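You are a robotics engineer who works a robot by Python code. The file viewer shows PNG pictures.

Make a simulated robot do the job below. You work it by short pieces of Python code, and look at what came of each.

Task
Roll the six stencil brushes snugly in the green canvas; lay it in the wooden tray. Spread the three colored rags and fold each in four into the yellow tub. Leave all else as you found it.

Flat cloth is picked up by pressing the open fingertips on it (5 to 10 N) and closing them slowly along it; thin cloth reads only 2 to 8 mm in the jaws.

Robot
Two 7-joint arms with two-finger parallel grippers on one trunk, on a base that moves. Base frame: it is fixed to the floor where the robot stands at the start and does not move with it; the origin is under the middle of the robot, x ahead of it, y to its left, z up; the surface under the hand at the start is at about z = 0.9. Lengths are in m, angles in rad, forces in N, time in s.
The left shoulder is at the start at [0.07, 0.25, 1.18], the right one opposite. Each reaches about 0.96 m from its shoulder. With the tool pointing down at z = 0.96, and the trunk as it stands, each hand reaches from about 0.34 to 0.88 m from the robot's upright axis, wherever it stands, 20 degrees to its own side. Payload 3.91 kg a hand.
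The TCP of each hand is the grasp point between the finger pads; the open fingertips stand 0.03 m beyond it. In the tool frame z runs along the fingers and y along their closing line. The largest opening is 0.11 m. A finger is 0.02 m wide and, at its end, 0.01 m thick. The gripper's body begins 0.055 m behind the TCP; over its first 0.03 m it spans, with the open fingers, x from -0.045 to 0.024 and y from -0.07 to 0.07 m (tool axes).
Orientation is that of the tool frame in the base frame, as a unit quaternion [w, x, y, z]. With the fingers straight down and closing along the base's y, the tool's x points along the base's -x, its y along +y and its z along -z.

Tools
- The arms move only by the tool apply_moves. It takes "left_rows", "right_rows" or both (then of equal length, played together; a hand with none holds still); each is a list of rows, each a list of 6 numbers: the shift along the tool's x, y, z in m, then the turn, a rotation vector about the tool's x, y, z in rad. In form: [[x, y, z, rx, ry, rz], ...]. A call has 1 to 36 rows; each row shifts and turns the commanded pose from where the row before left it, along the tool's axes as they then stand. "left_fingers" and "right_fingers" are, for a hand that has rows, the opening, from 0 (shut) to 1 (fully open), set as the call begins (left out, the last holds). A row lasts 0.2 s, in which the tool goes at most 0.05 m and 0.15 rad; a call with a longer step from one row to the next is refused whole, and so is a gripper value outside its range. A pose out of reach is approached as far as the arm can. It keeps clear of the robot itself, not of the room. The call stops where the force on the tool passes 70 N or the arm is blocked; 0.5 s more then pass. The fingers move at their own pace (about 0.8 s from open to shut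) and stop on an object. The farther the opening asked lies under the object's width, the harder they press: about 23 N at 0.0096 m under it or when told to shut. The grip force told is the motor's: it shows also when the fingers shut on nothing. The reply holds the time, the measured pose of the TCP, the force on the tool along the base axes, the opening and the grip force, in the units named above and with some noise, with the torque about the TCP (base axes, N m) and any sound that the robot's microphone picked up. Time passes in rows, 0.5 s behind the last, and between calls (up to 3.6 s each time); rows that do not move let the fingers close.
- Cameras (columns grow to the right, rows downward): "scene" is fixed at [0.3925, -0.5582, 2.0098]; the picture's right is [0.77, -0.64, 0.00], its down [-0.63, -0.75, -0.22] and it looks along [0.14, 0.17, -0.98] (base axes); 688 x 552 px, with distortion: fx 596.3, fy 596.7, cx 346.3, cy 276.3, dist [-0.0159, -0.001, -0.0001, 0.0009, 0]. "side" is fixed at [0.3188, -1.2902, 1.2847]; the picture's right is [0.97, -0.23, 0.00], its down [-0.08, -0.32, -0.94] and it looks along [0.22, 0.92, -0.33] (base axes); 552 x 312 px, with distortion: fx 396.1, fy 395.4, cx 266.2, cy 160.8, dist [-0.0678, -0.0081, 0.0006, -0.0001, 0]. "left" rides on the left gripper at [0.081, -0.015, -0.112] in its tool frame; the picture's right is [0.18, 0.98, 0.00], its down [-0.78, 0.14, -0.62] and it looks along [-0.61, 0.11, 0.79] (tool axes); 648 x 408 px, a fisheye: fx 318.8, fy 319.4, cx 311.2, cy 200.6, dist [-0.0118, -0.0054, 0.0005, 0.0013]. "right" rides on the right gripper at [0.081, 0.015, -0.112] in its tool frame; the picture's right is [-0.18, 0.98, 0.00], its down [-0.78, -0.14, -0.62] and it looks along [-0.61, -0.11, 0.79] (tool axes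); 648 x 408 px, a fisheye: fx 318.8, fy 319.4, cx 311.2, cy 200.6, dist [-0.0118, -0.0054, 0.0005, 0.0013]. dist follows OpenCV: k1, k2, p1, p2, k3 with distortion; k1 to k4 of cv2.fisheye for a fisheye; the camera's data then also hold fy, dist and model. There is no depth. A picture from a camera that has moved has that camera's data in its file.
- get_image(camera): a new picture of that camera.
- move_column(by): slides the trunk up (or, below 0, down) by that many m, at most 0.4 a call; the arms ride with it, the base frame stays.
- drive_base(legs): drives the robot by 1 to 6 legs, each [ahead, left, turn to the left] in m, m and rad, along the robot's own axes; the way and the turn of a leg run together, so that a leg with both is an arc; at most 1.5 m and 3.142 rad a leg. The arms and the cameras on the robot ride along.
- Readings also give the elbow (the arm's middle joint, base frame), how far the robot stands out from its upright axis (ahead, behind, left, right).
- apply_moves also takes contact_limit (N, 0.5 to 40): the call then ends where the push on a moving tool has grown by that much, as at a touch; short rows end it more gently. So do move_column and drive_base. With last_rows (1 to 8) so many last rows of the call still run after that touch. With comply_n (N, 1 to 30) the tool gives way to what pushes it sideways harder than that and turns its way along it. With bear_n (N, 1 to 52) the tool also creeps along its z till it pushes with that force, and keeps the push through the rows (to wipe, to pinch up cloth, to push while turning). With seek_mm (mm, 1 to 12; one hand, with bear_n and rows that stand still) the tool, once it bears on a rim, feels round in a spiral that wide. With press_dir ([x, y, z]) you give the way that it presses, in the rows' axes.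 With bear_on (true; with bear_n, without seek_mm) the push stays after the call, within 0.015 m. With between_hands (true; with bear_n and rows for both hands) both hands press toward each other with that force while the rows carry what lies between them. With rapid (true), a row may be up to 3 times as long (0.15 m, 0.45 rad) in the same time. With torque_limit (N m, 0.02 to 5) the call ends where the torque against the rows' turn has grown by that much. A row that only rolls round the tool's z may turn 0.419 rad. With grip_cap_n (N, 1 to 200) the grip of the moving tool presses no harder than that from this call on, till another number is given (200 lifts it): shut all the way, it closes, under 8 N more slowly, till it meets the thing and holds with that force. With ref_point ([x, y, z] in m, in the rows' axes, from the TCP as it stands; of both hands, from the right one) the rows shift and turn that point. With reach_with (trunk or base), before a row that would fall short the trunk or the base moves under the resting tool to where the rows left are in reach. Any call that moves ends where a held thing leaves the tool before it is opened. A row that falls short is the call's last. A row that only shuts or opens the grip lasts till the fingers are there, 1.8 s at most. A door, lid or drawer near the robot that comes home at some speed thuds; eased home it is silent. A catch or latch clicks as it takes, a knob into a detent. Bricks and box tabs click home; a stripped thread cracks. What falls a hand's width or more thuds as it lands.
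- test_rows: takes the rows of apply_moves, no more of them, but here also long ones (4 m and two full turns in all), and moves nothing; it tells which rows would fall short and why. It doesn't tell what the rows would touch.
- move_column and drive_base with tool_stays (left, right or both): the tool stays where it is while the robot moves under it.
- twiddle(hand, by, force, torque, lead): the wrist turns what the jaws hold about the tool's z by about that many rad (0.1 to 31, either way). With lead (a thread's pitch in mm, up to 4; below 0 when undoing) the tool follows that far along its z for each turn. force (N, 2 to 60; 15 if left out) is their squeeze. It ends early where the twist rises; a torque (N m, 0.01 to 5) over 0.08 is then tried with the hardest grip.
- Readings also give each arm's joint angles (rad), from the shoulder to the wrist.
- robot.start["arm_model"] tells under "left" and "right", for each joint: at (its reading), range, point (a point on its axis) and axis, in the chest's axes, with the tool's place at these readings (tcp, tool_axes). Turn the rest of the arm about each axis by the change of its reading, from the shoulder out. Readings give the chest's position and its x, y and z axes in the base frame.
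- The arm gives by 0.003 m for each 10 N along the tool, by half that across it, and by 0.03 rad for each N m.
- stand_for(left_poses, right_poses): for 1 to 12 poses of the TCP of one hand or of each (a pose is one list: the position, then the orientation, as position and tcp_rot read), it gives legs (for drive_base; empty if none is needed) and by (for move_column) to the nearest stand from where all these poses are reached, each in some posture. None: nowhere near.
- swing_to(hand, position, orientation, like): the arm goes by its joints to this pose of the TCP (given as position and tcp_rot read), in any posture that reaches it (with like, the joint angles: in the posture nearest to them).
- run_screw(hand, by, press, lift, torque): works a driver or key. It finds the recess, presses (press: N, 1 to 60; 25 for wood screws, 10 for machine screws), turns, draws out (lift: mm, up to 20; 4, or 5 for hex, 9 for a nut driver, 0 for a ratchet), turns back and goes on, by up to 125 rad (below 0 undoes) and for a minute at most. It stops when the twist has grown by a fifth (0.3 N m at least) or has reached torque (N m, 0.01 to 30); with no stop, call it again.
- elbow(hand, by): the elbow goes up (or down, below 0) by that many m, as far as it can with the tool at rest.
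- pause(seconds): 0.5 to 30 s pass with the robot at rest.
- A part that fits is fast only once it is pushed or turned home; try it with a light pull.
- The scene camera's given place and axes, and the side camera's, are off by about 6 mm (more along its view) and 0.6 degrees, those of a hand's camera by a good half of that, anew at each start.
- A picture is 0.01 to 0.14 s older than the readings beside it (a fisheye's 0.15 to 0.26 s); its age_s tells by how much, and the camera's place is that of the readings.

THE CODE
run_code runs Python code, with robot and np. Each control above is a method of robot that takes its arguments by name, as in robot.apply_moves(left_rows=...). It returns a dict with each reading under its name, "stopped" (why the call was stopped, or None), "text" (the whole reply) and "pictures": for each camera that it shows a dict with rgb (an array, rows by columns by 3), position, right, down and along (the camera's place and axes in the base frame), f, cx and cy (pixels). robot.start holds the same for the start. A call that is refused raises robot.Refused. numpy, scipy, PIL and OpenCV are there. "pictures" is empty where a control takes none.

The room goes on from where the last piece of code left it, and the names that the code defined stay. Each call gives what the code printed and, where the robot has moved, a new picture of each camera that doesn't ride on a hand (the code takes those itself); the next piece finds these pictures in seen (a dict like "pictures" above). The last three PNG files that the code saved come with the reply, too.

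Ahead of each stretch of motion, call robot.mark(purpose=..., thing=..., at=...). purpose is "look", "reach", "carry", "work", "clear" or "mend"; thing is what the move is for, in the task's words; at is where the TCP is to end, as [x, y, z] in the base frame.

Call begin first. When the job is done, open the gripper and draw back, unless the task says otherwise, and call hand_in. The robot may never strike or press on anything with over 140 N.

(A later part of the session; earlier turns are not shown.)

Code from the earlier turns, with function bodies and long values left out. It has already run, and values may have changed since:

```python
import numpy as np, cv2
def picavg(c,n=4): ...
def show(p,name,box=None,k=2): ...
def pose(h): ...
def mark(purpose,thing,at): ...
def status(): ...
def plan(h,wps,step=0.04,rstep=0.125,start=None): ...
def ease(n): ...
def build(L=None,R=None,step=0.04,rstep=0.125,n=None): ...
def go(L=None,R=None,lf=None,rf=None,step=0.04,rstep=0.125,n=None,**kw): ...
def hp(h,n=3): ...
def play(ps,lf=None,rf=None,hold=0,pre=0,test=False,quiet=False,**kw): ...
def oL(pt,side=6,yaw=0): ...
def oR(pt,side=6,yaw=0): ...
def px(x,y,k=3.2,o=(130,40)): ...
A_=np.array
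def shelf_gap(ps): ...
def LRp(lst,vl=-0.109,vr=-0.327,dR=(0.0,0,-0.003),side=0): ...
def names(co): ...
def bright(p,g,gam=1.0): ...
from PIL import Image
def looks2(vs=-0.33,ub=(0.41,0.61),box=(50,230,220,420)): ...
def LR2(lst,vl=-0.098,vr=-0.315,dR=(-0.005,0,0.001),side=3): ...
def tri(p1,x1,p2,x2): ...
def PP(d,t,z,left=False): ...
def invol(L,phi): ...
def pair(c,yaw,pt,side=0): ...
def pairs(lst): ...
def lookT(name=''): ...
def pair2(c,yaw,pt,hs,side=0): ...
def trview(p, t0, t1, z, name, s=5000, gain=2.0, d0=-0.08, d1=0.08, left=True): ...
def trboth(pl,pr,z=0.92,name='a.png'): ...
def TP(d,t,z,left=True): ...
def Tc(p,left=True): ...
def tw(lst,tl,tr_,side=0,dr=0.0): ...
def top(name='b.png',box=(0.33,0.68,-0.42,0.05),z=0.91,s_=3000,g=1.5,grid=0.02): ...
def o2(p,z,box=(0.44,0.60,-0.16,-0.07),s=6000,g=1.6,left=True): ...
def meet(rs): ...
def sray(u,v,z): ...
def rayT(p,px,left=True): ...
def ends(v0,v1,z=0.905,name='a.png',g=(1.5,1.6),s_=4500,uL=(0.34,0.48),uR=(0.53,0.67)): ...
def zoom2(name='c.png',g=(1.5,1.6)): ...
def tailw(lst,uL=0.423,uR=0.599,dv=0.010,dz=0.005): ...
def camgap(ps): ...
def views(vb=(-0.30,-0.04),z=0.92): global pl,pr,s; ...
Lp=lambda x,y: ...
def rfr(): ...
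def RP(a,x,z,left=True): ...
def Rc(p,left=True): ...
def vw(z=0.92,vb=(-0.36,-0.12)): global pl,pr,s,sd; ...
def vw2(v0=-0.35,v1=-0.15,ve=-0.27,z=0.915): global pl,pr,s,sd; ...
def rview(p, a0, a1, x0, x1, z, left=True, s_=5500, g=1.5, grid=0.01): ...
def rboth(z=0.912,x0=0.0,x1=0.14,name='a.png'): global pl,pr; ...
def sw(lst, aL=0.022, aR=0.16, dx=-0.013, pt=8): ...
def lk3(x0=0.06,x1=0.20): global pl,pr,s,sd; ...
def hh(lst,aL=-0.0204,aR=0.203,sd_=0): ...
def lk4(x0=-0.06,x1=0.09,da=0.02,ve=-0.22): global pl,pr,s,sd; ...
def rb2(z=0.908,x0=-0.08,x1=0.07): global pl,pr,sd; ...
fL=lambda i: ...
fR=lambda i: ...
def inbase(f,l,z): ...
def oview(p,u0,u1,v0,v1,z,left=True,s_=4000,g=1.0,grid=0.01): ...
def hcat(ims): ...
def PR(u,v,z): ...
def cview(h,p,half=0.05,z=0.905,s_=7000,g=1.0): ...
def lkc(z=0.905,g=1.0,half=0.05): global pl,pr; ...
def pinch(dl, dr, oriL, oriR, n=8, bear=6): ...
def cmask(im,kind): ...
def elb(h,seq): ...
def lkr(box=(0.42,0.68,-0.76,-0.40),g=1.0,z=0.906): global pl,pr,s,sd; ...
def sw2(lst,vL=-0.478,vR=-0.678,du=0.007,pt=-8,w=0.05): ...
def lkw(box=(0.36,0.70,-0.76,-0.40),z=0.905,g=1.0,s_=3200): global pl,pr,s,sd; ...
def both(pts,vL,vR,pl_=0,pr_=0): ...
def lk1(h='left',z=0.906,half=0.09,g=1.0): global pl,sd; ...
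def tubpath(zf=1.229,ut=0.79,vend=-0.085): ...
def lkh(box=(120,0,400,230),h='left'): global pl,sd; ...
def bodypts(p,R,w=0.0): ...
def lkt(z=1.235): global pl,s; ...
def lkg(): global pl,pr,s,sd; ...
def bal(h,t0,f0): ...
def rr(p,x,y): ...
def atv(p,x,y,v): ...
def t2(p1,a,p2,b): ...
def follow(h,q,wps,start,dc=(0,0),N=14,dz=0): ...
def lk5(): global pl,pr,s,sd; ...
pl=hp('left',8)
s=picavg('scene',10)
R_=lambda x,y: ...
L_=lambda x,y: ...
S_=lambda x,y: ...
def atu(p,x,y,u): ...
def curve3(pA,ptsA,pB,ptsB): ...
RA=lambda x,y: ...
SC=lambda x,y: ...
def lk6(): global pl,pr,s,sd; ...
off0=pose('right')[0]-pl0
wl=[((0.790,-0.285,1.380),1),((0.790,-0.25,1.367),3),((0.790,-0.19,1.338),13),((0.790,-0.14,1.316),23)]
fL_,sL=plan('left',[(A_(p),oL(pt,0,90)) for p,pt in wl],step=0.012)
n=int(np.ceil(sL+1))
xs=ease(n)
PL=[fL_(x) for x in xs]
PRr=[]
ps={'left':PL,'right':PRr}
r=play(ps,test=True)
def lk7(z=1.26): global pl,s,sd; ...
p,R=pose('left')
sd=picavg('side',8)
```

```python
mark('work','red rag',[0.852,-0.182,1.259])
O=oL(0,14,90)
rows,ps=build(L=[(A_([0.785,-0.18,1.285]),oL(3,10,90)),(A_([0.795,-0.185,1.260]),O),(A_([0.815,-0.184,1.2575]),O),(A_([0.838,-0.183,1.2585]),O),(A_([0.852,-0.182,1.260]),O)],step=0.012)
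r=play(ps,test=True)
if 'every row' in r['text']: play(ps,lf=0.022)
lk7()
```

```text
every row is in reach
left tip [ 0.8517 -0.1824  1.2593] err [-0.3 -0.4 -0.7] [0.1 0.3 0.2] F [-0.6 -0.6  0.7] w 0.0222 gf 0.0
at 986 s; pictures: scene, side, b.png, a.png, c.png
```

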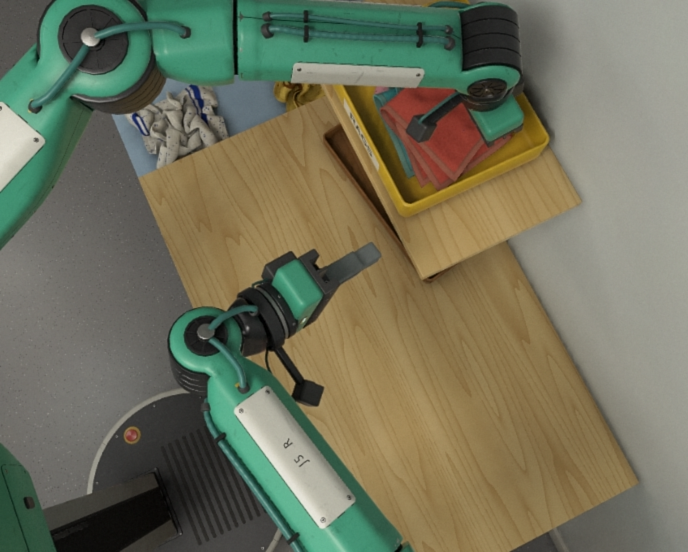

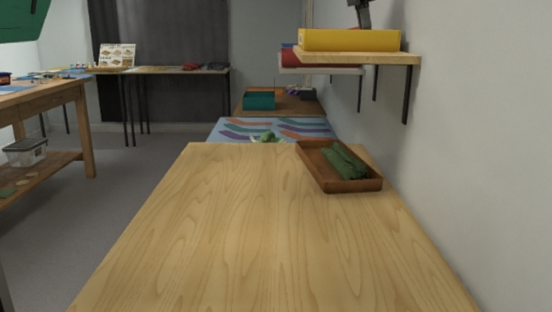

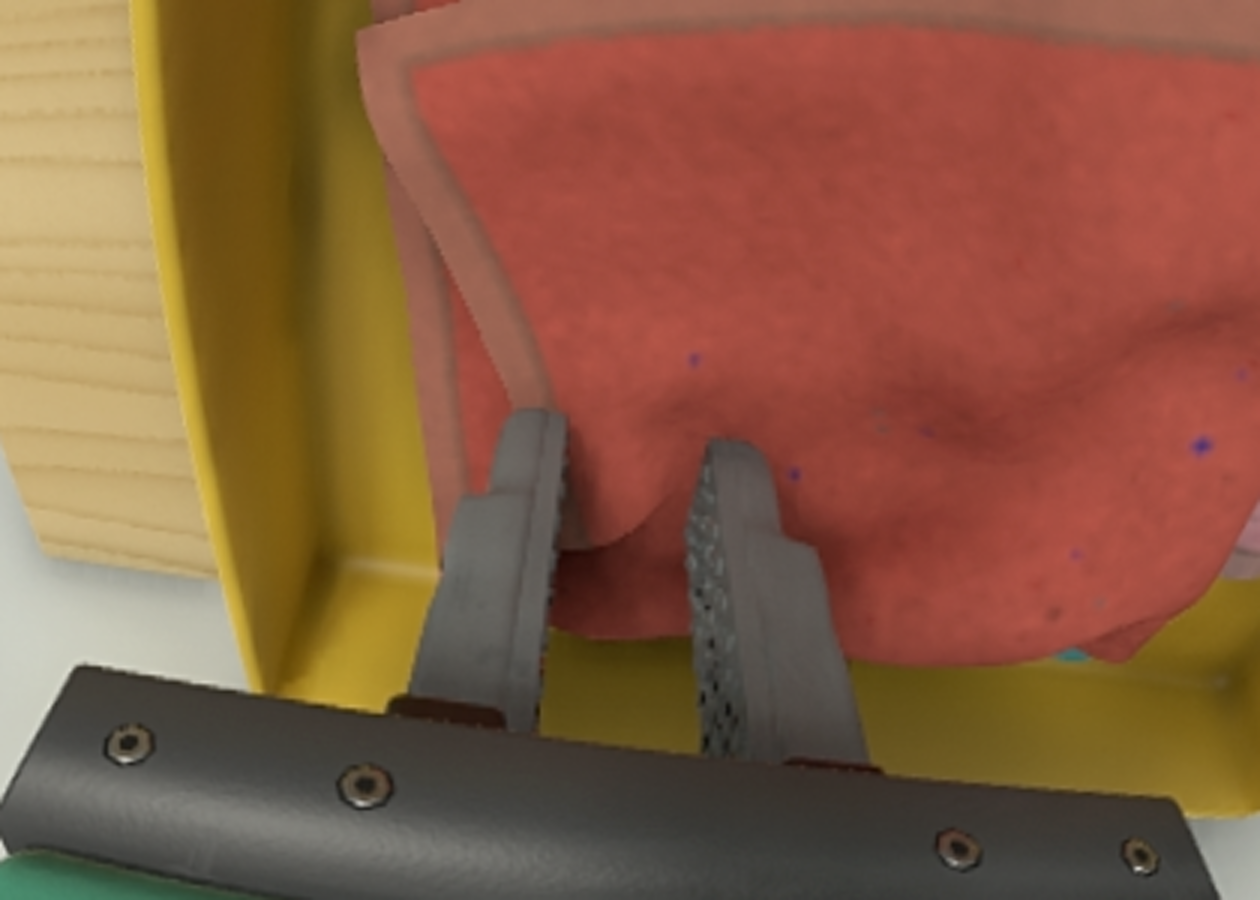

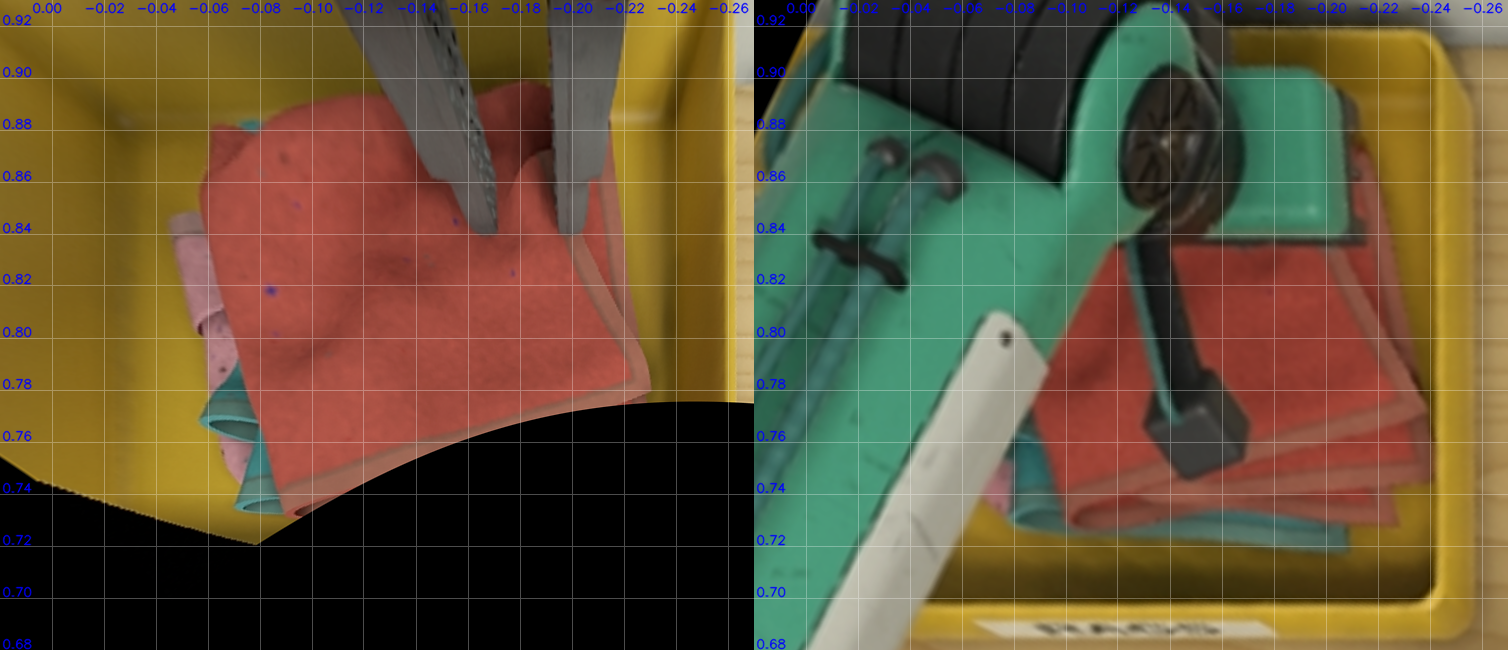

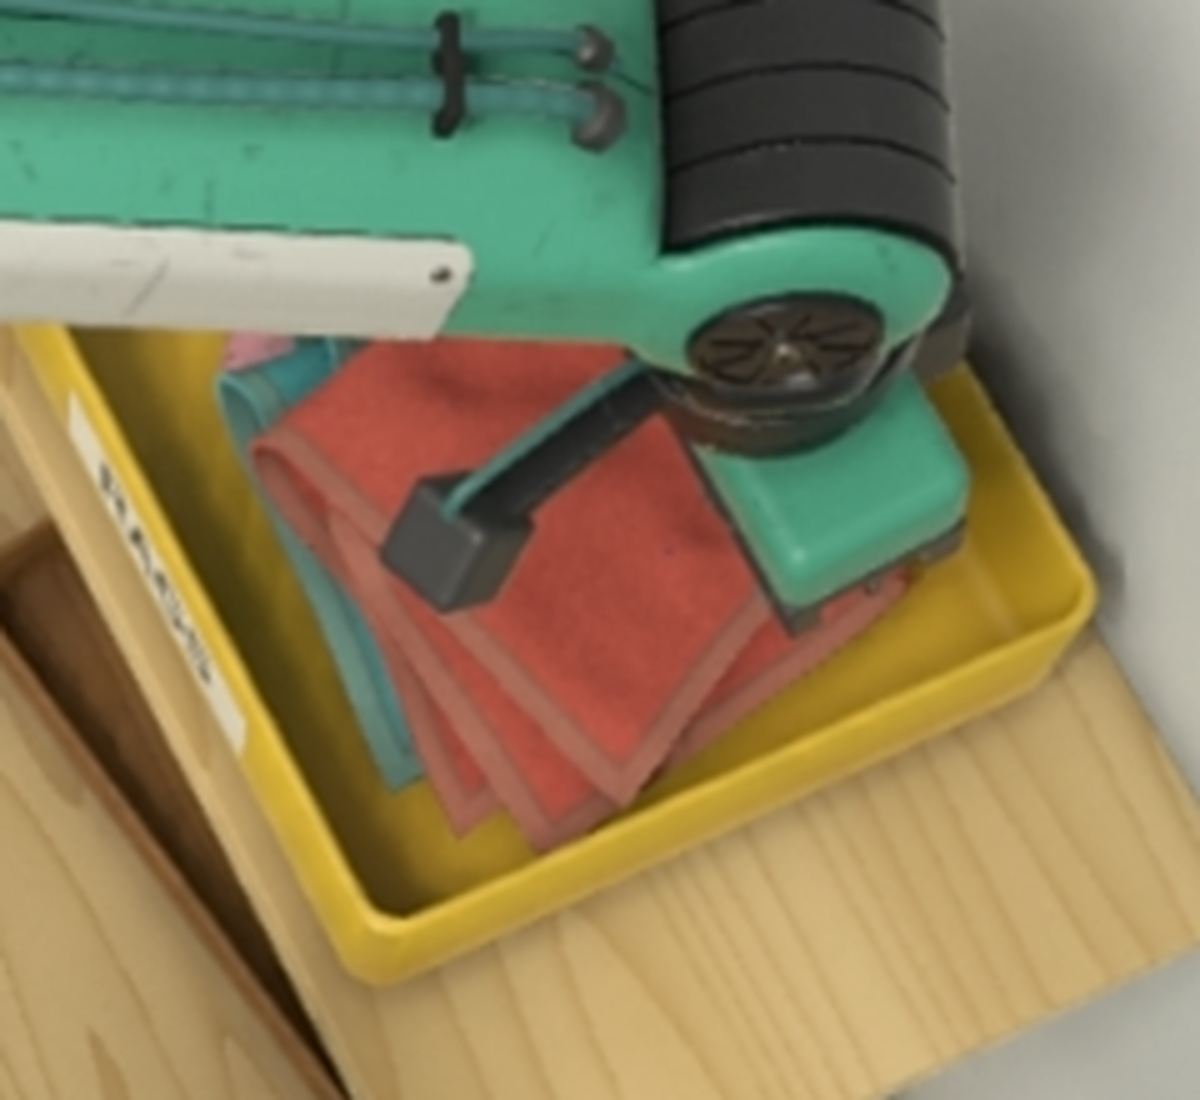

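```python
mark('mend','red rag',[0.830,-0.180,1.258])
go(L=[(A_([0.829,-0.180,1.258]),O)],step=0.005)
lk7()
```

```text
left tip [ 0.8291 -0.1799  1.2583] err [0.1 0.1 0.3] [-0.2 -0.   0.1] F [-0.3 -0.3  0.7] w 0.0222 gf 0.0
at 988 s; pictures: scene, side, b.png, a.png, c.png
```

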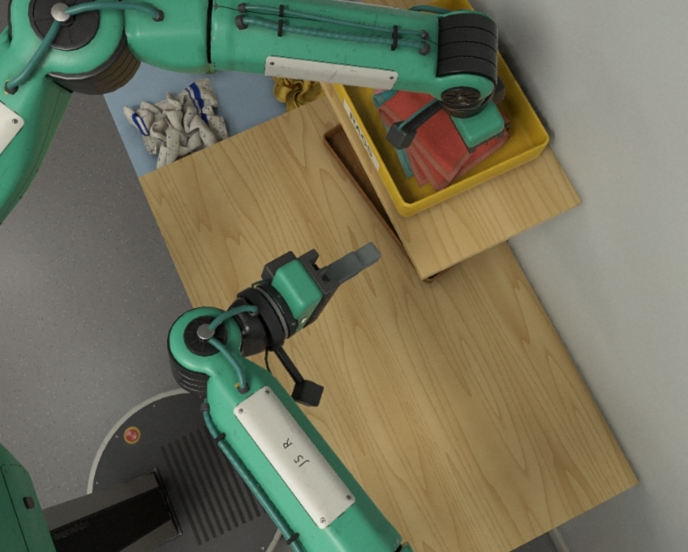

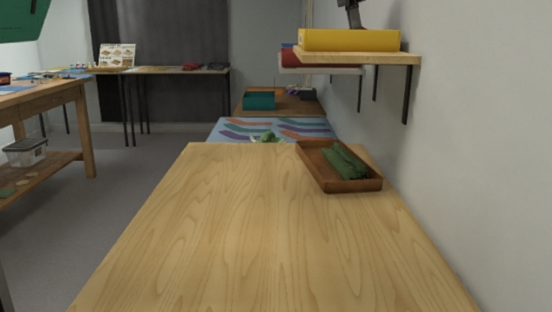

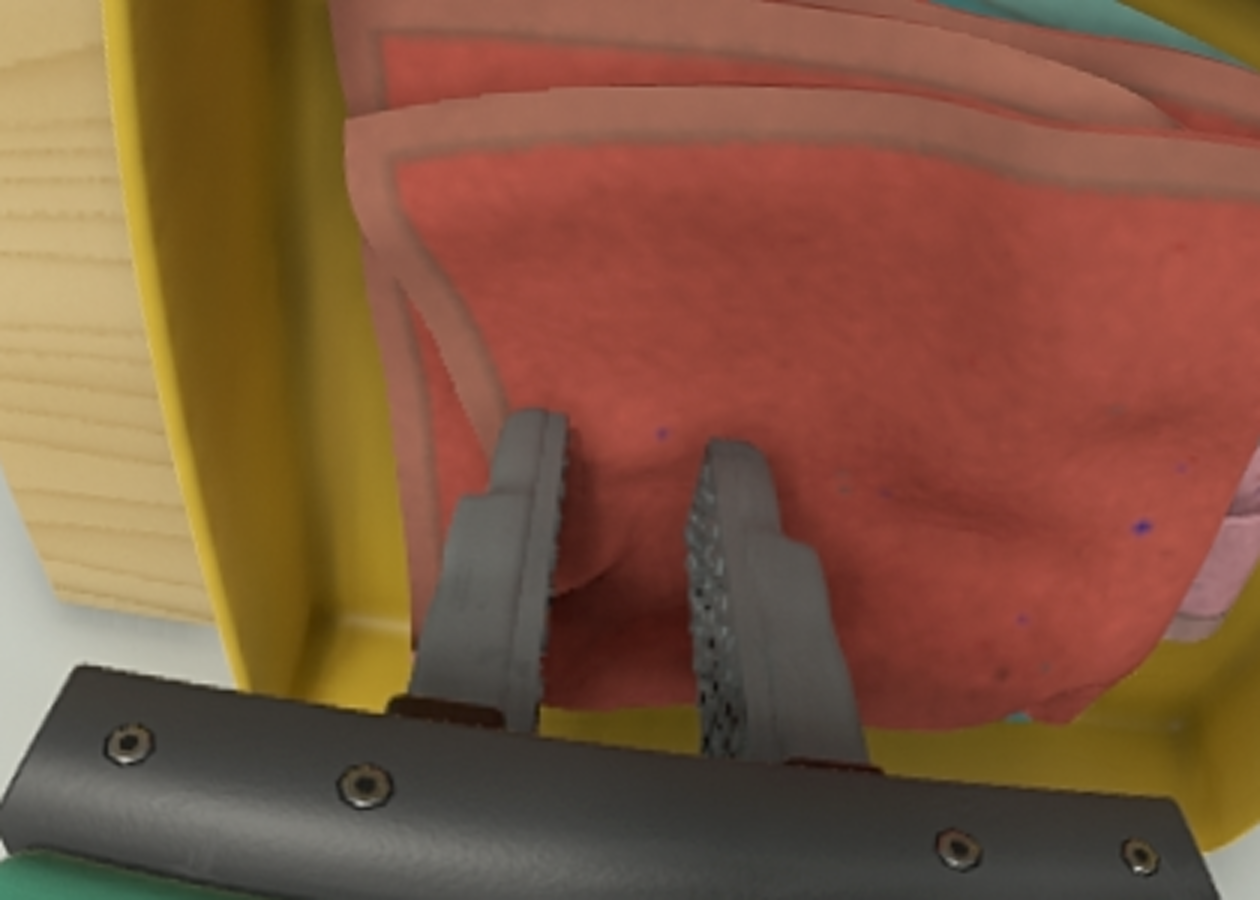

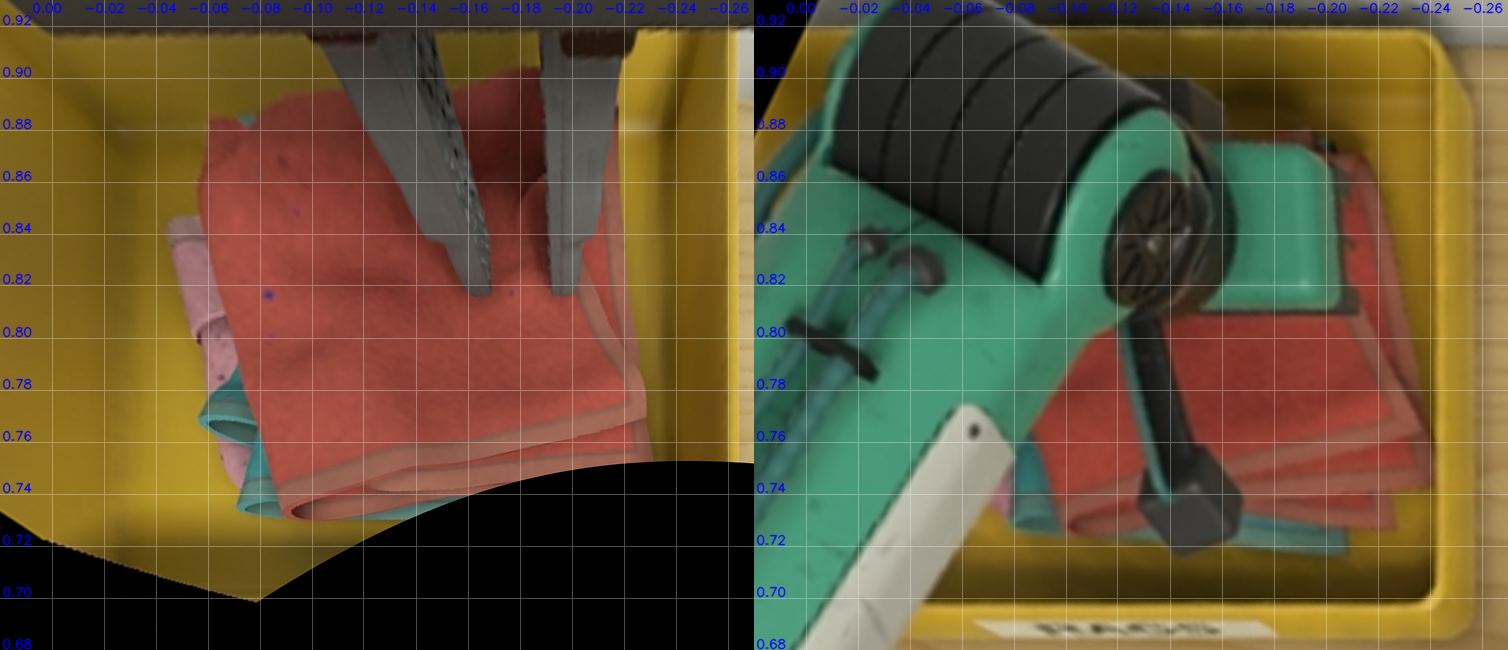

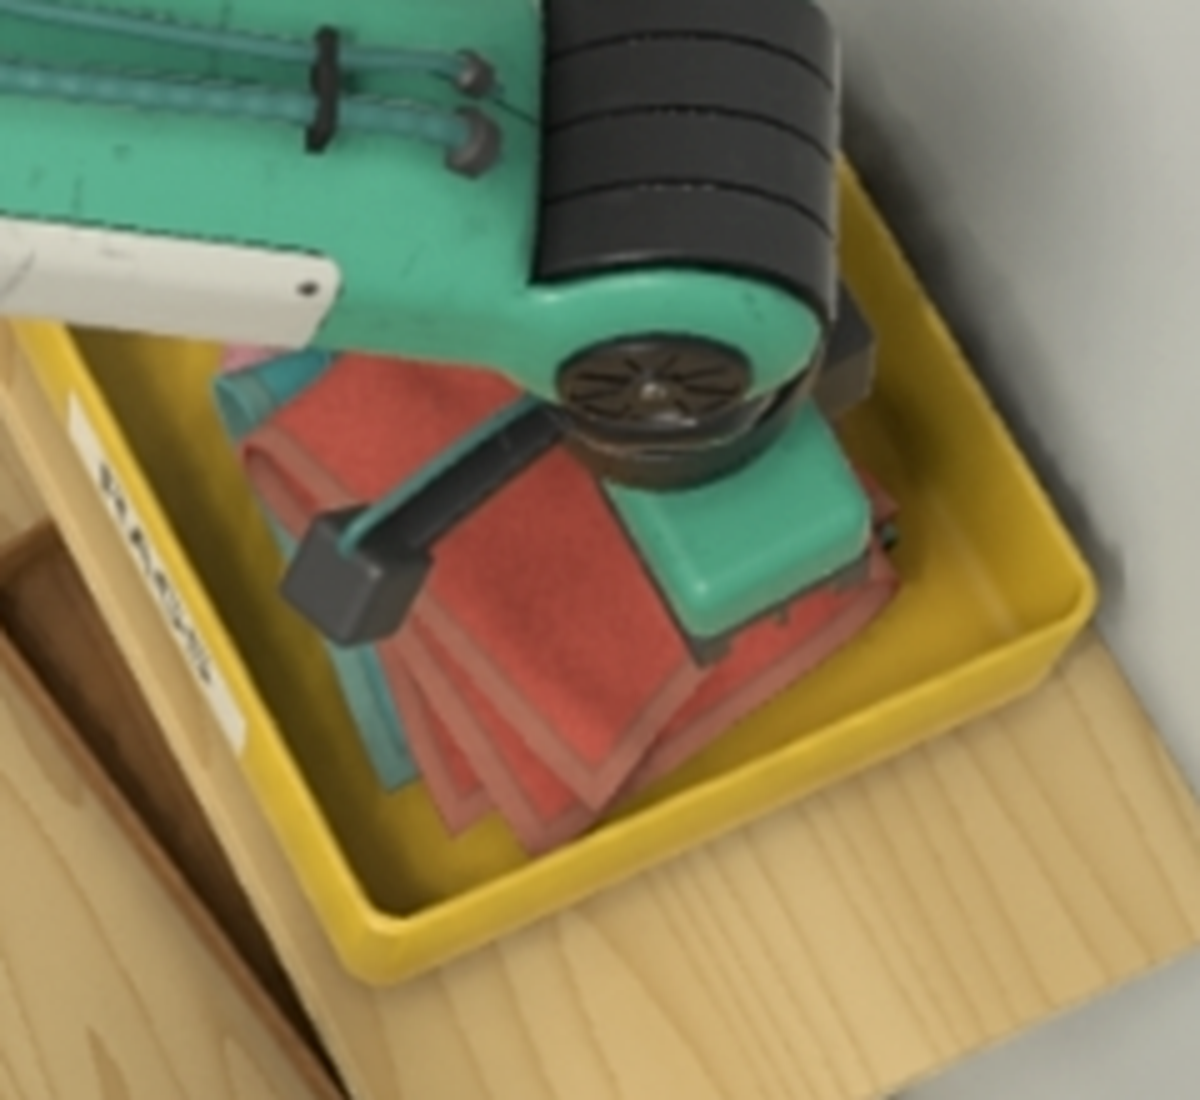

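```python
mark('mend','red rag',[0.808,-0.177,1.2565])
go(L=[(A_([0.820,-0.179,1.2565]),O),(A_([0.808,-0.177,1.2565]),O)],step=0.005)
mark('clear','red rag',[0.79,-0.12,1.345])
go(L=[(A_([0.806,-0.177,1.285]),O),(A_([0.79,-0.12,1.345]),oL(20,8,90))],step=0.025,lf=0.06)
lk7(); sd=picavg('side',8); show(bright(sd,1.3,0.8),'b.png',(295,0,415,65),10)
```

```text
left tip [ 0.8082 -0.1773  1.2565] err [ 0.2 -0.3  0. ] [ 0.3 -0.3 -0.4] F [ 0.  -0.4  0.3] w 0.0222 gf 0.0
left tip [ 0.79   -0.1186  1.3441] err [ 0.   1.4 -0.9] [-0.2 -0.1  0.1] F [-0.2 -0.4  0.3] w 0.0603 gf 0.0
at 992 s; pictures: scene, side, a.png, c.png, b.png
```

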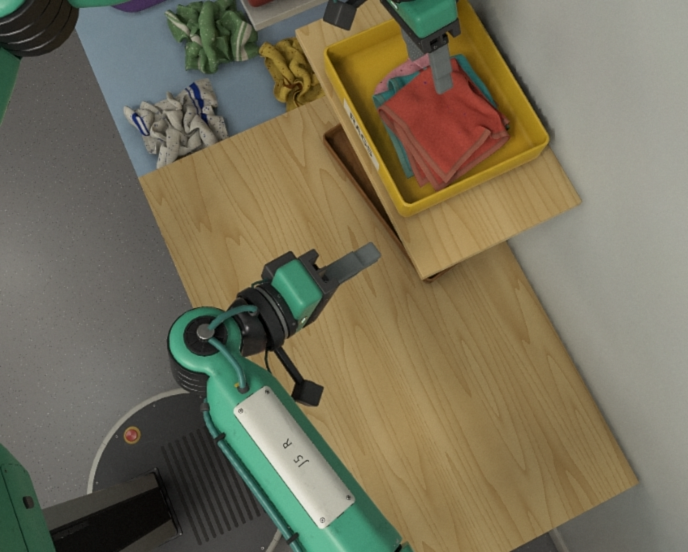

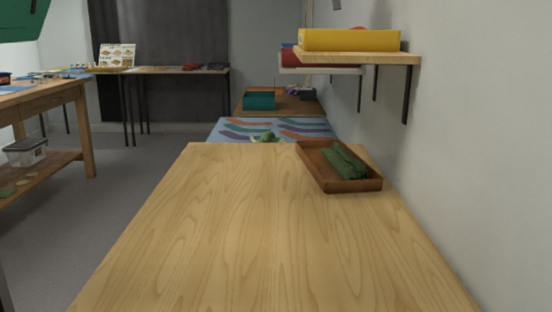

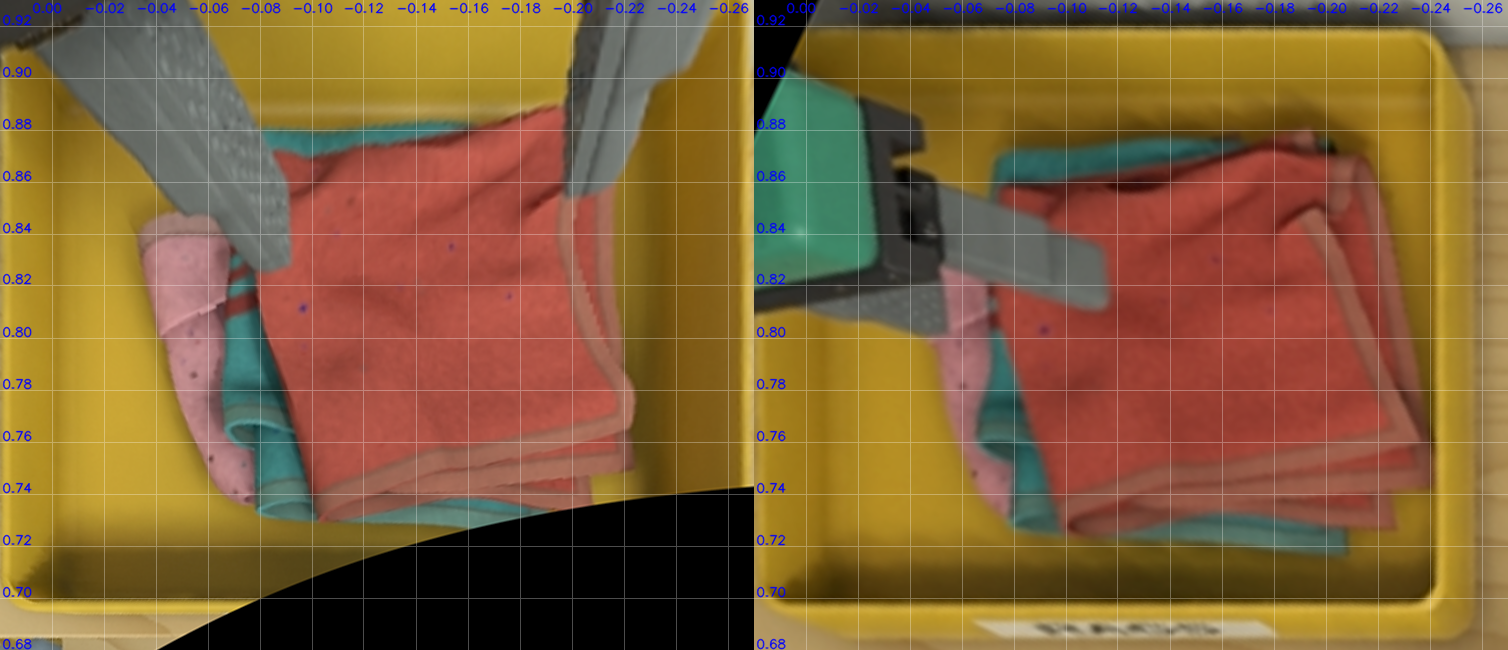

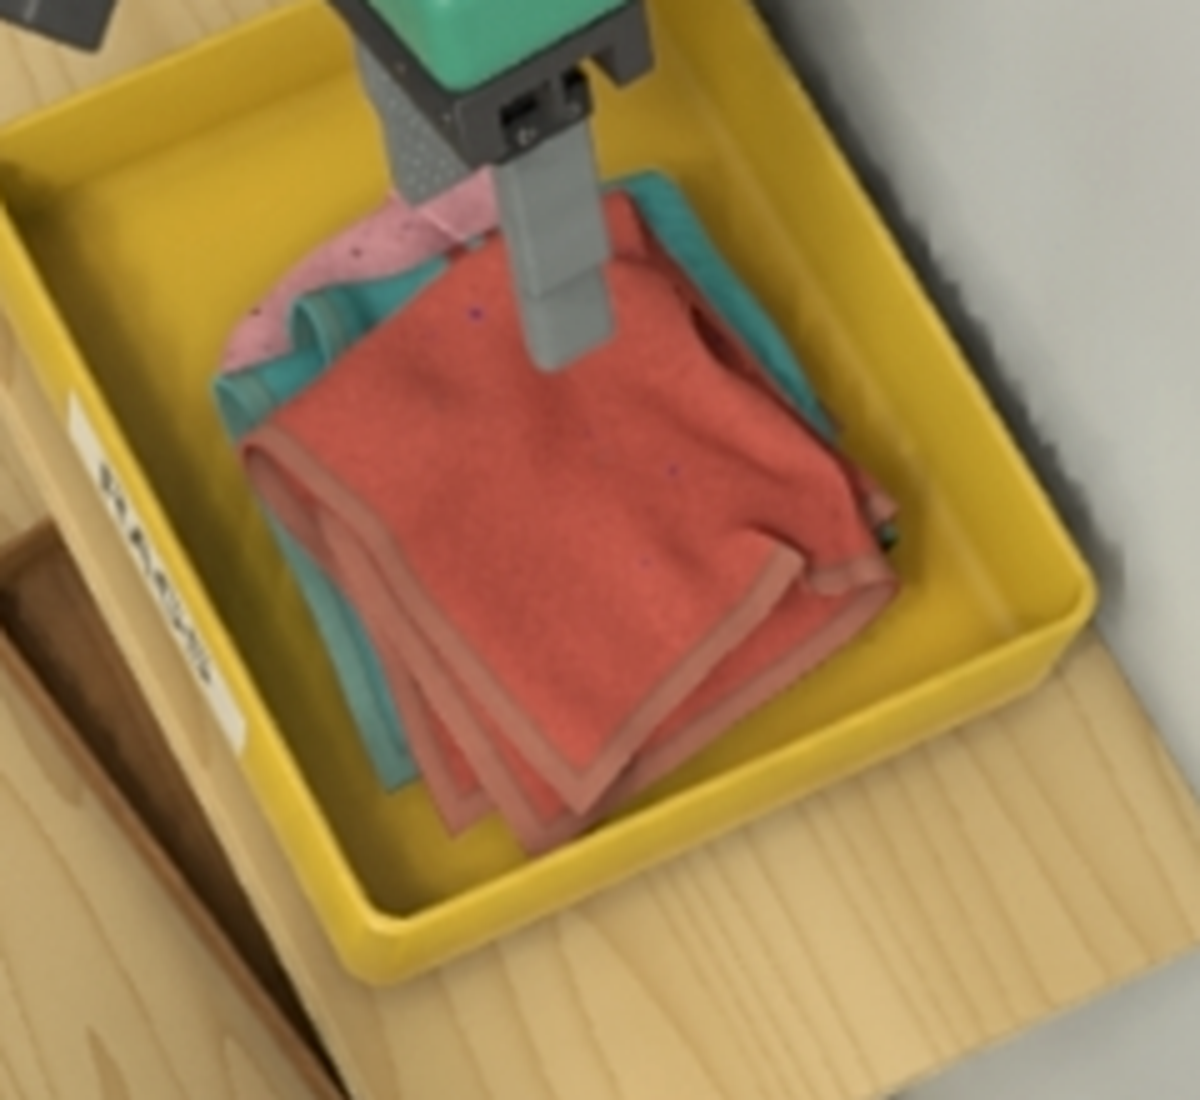

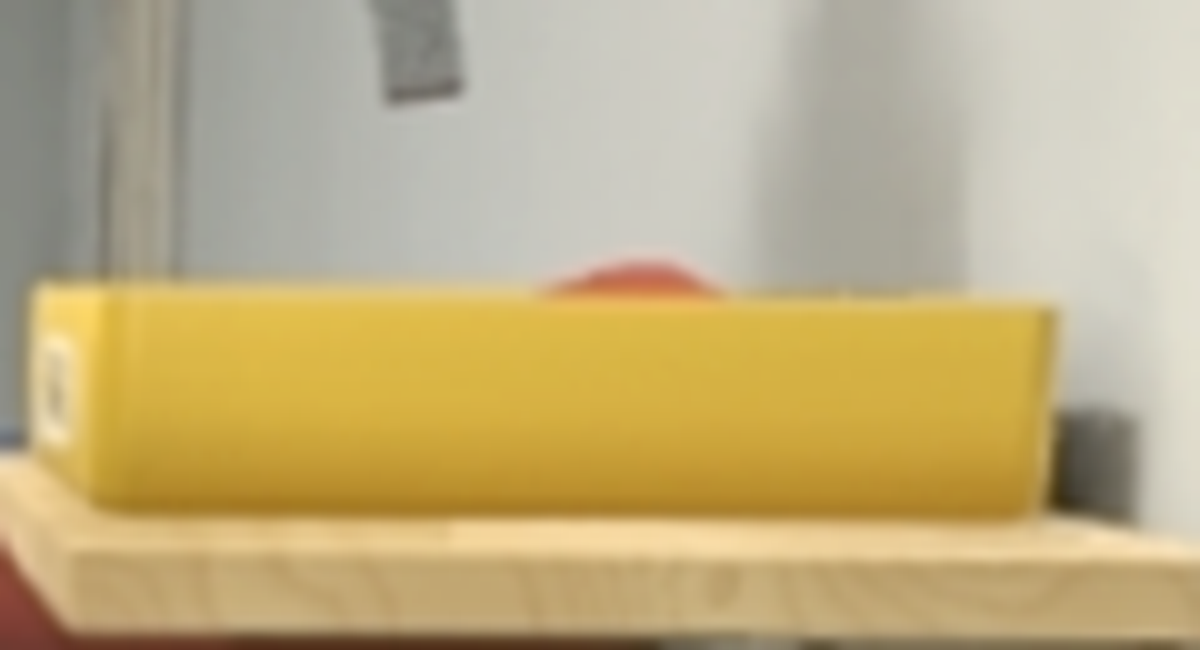

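```python
mark('clear','yellow tub',[0.56,-0.05,1.34])
rows,ps=build(L=[(A_([0.70,-0.09,1.36]),oL(12,14,90)),(A_([0.56,-0.05,1.34]),oL(0,18,80))],R=[(A_([0.54,-0.55,1.31]),oR(-35,0,5))],step=0.04)
r=play(ps,test=True)
if 'every row' in r['text']: play(ps,lf=0.11,rf=0.11)
status()
pl=hp('left',6); s=picavg('scene',10); sd=picavg('side',10)
Image.fromarray(cv2.resize(bright(pl,1.1,0.85)['rgb'],None,fx=2.2,fy=2.2,interpolation=cv2.INTER_CUBIC)).save('a.png')
show(bright(sd,1.3,0.85),'b.png',(280,125,400,205),10)
show(bright(s,1.2,0.9),'c.png',(310,0,590,290),4)
```

```text
every row is in reach
left tip [ 0.5602 -0.0507  1.3404] err [ 0.2 -0.7  0.4] [-0.2  0.1  0. ] F [-0.2 -0.3  0.5] w 0.1101 gf 0.1
right tip [ 0.5403 -0.5501  1.3097] err [ 0.3 -0.1 -0.3] [-0.   0.3 -0.3] F [-0.2 -0.1 -0.6] w 0.1096 gf 0.1
left tip [ 0.5602 -0.0507  1.3404] z [ 0.3  -0.06 -0.95] y [ 0.17  0.98 -0.  ] F [-0.2 -0.3  0.5] w 0.1101 gf 0.1 elb [0.19 0.17 1.52] q [ 2.15  1.32 -1.99  2.    1.61 -1.37  0.5 ]
right tip [ 0.5403 -0.5501  1.3097] z [ 0.57  0.05 -0.82] y [-0.82 -0.07 -0.57] F [-0.2 -0.1 -0.6] w 0.1096 gf 0.1 elb [ 0.42 -0.93  1.46] q [ 1.56  0.63 -1.47  2.27  1.02 -1.63 -0.06]
base [ 0.009 -0.463] 0.2 chest z 1.4628 t 993.9 stopped None
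at 994 s; pictures: scene, side, a.png, b.png, c.png
```

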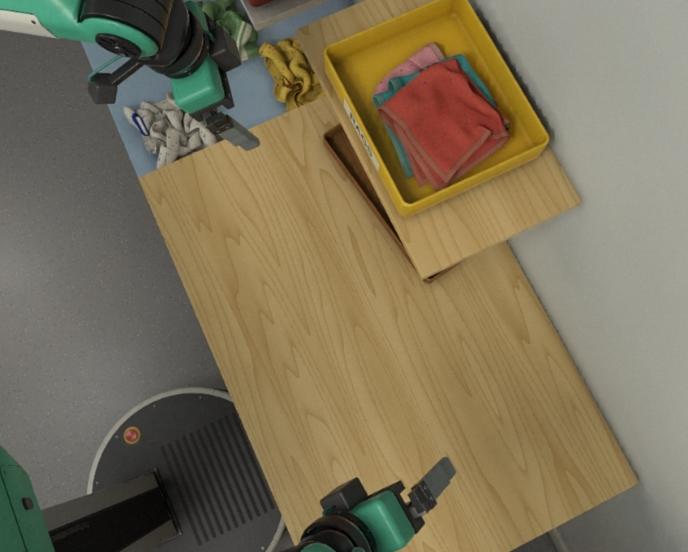

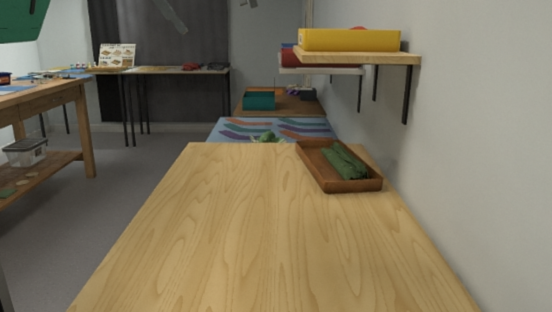

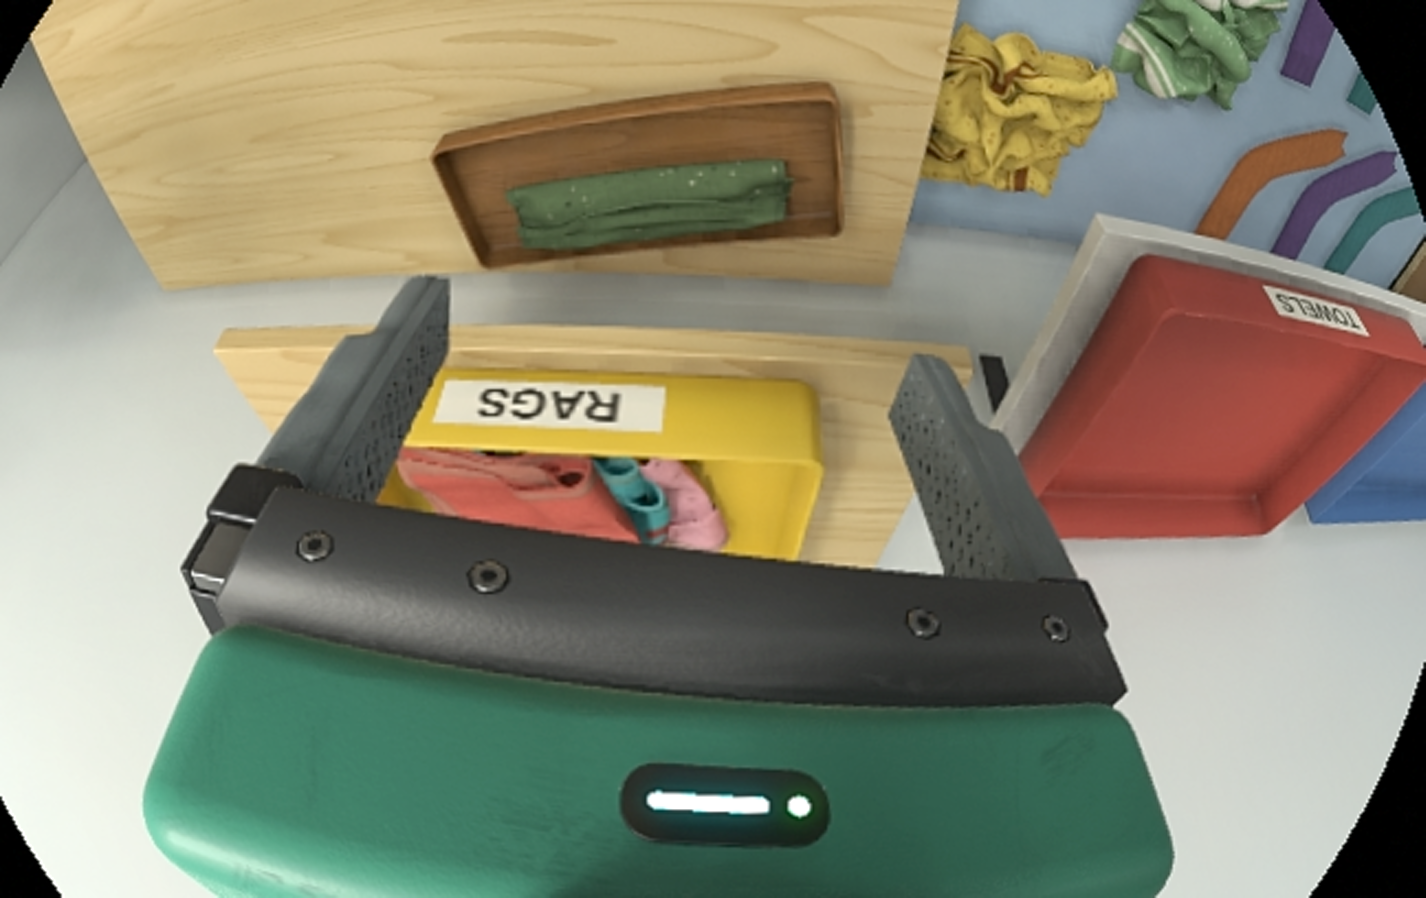

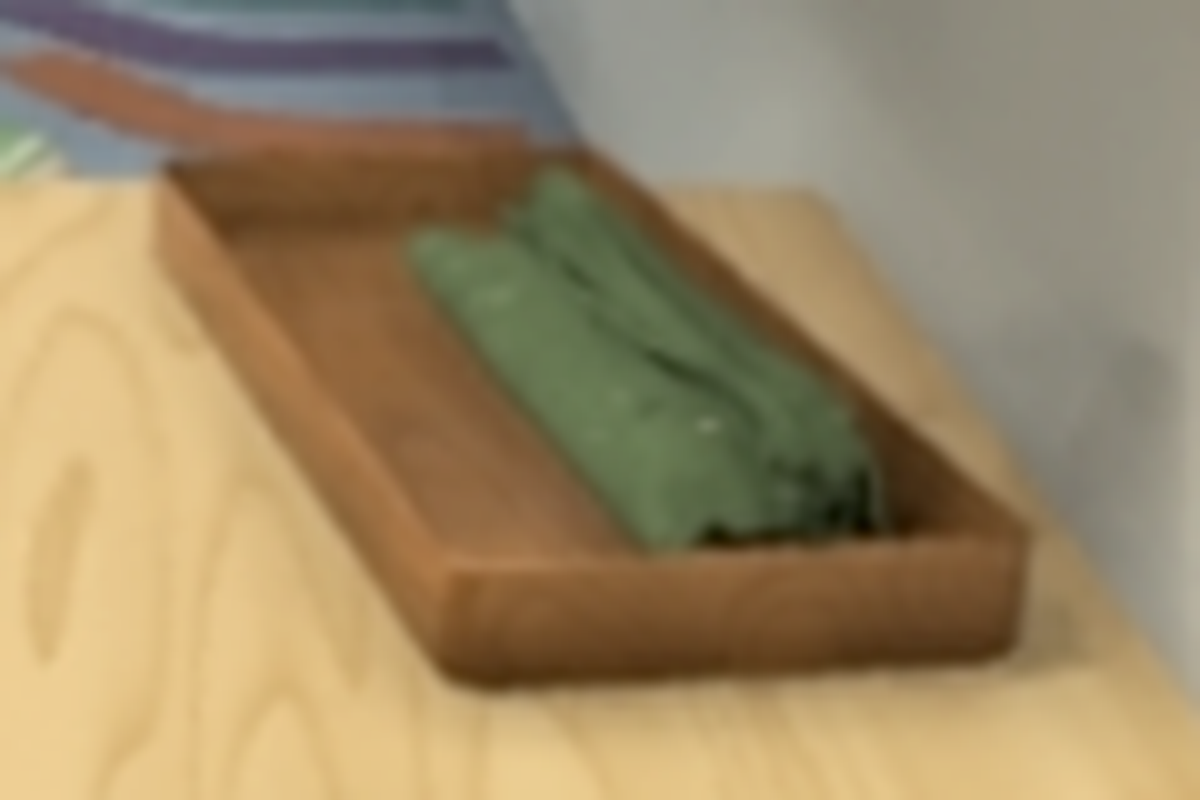

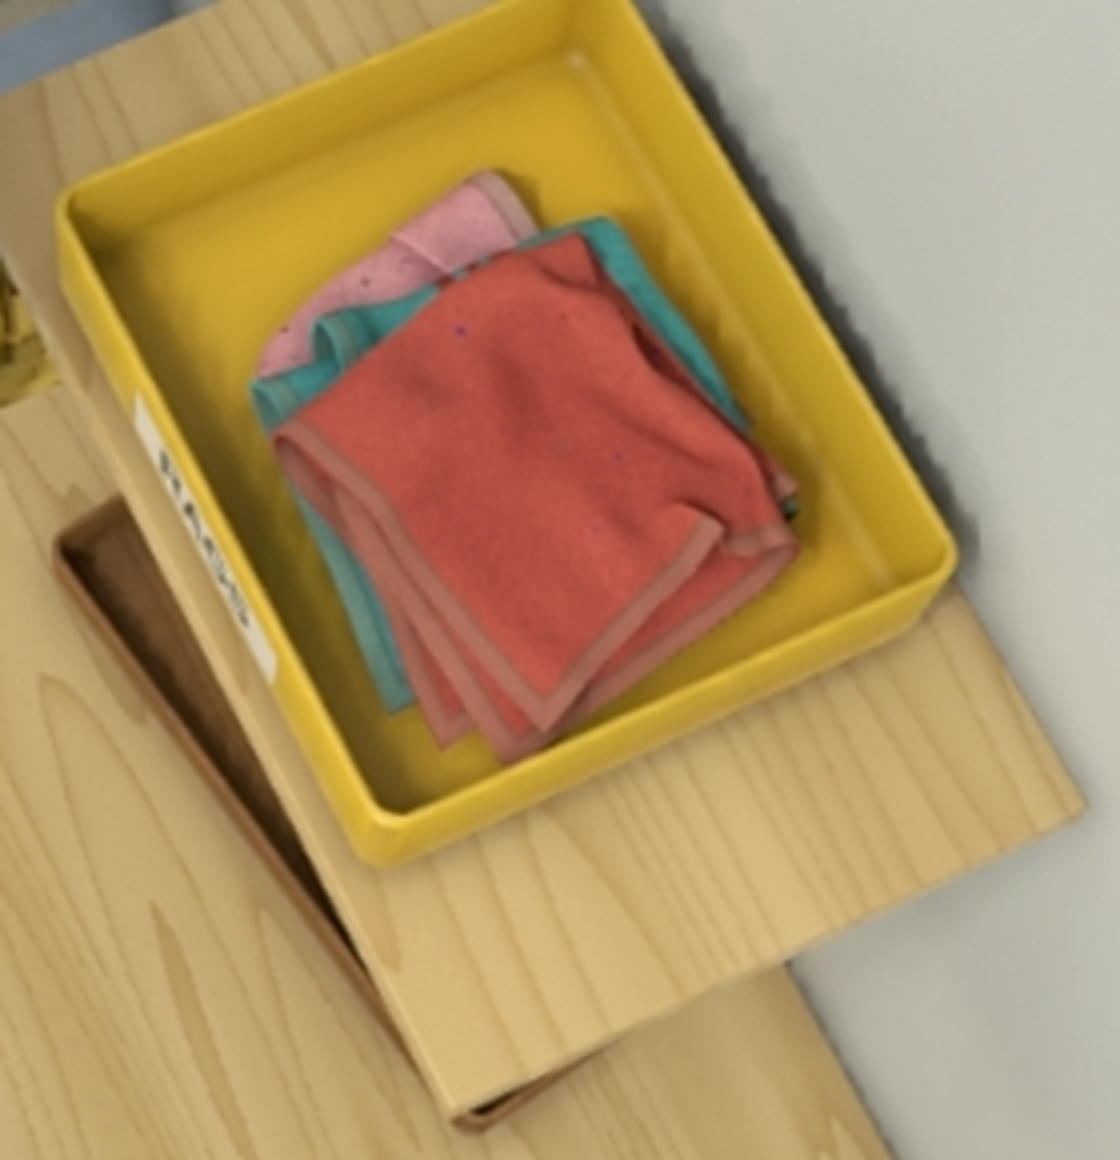

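```python
st=robot.start['pictures']; print(list(st))
Image.fromarray(np.hstack([st['scene']['rgb'],s['rgb'].astype(np.uint8)])).save('a.png')
Image.fromarray(cv2.resize(np.vstack([st['side']['rgb'],sd['rgb'].astype(np.uint8)]),None,fx=2,fy=2,interpolation=cv2.INTER_CUBIC)).save('b.png')
Image.fromarray(cv2.resize(bright(pl,1.3,0.8)['rgb'][30:130,190:390],None,fx=7,fy=7,interpolation=cv2.INTER_CUBIC)).save('c.png')
```

```text
['scene', 'right', 'left', 'side']
at 994 s; pictures: a.png, b.png, c.png
```

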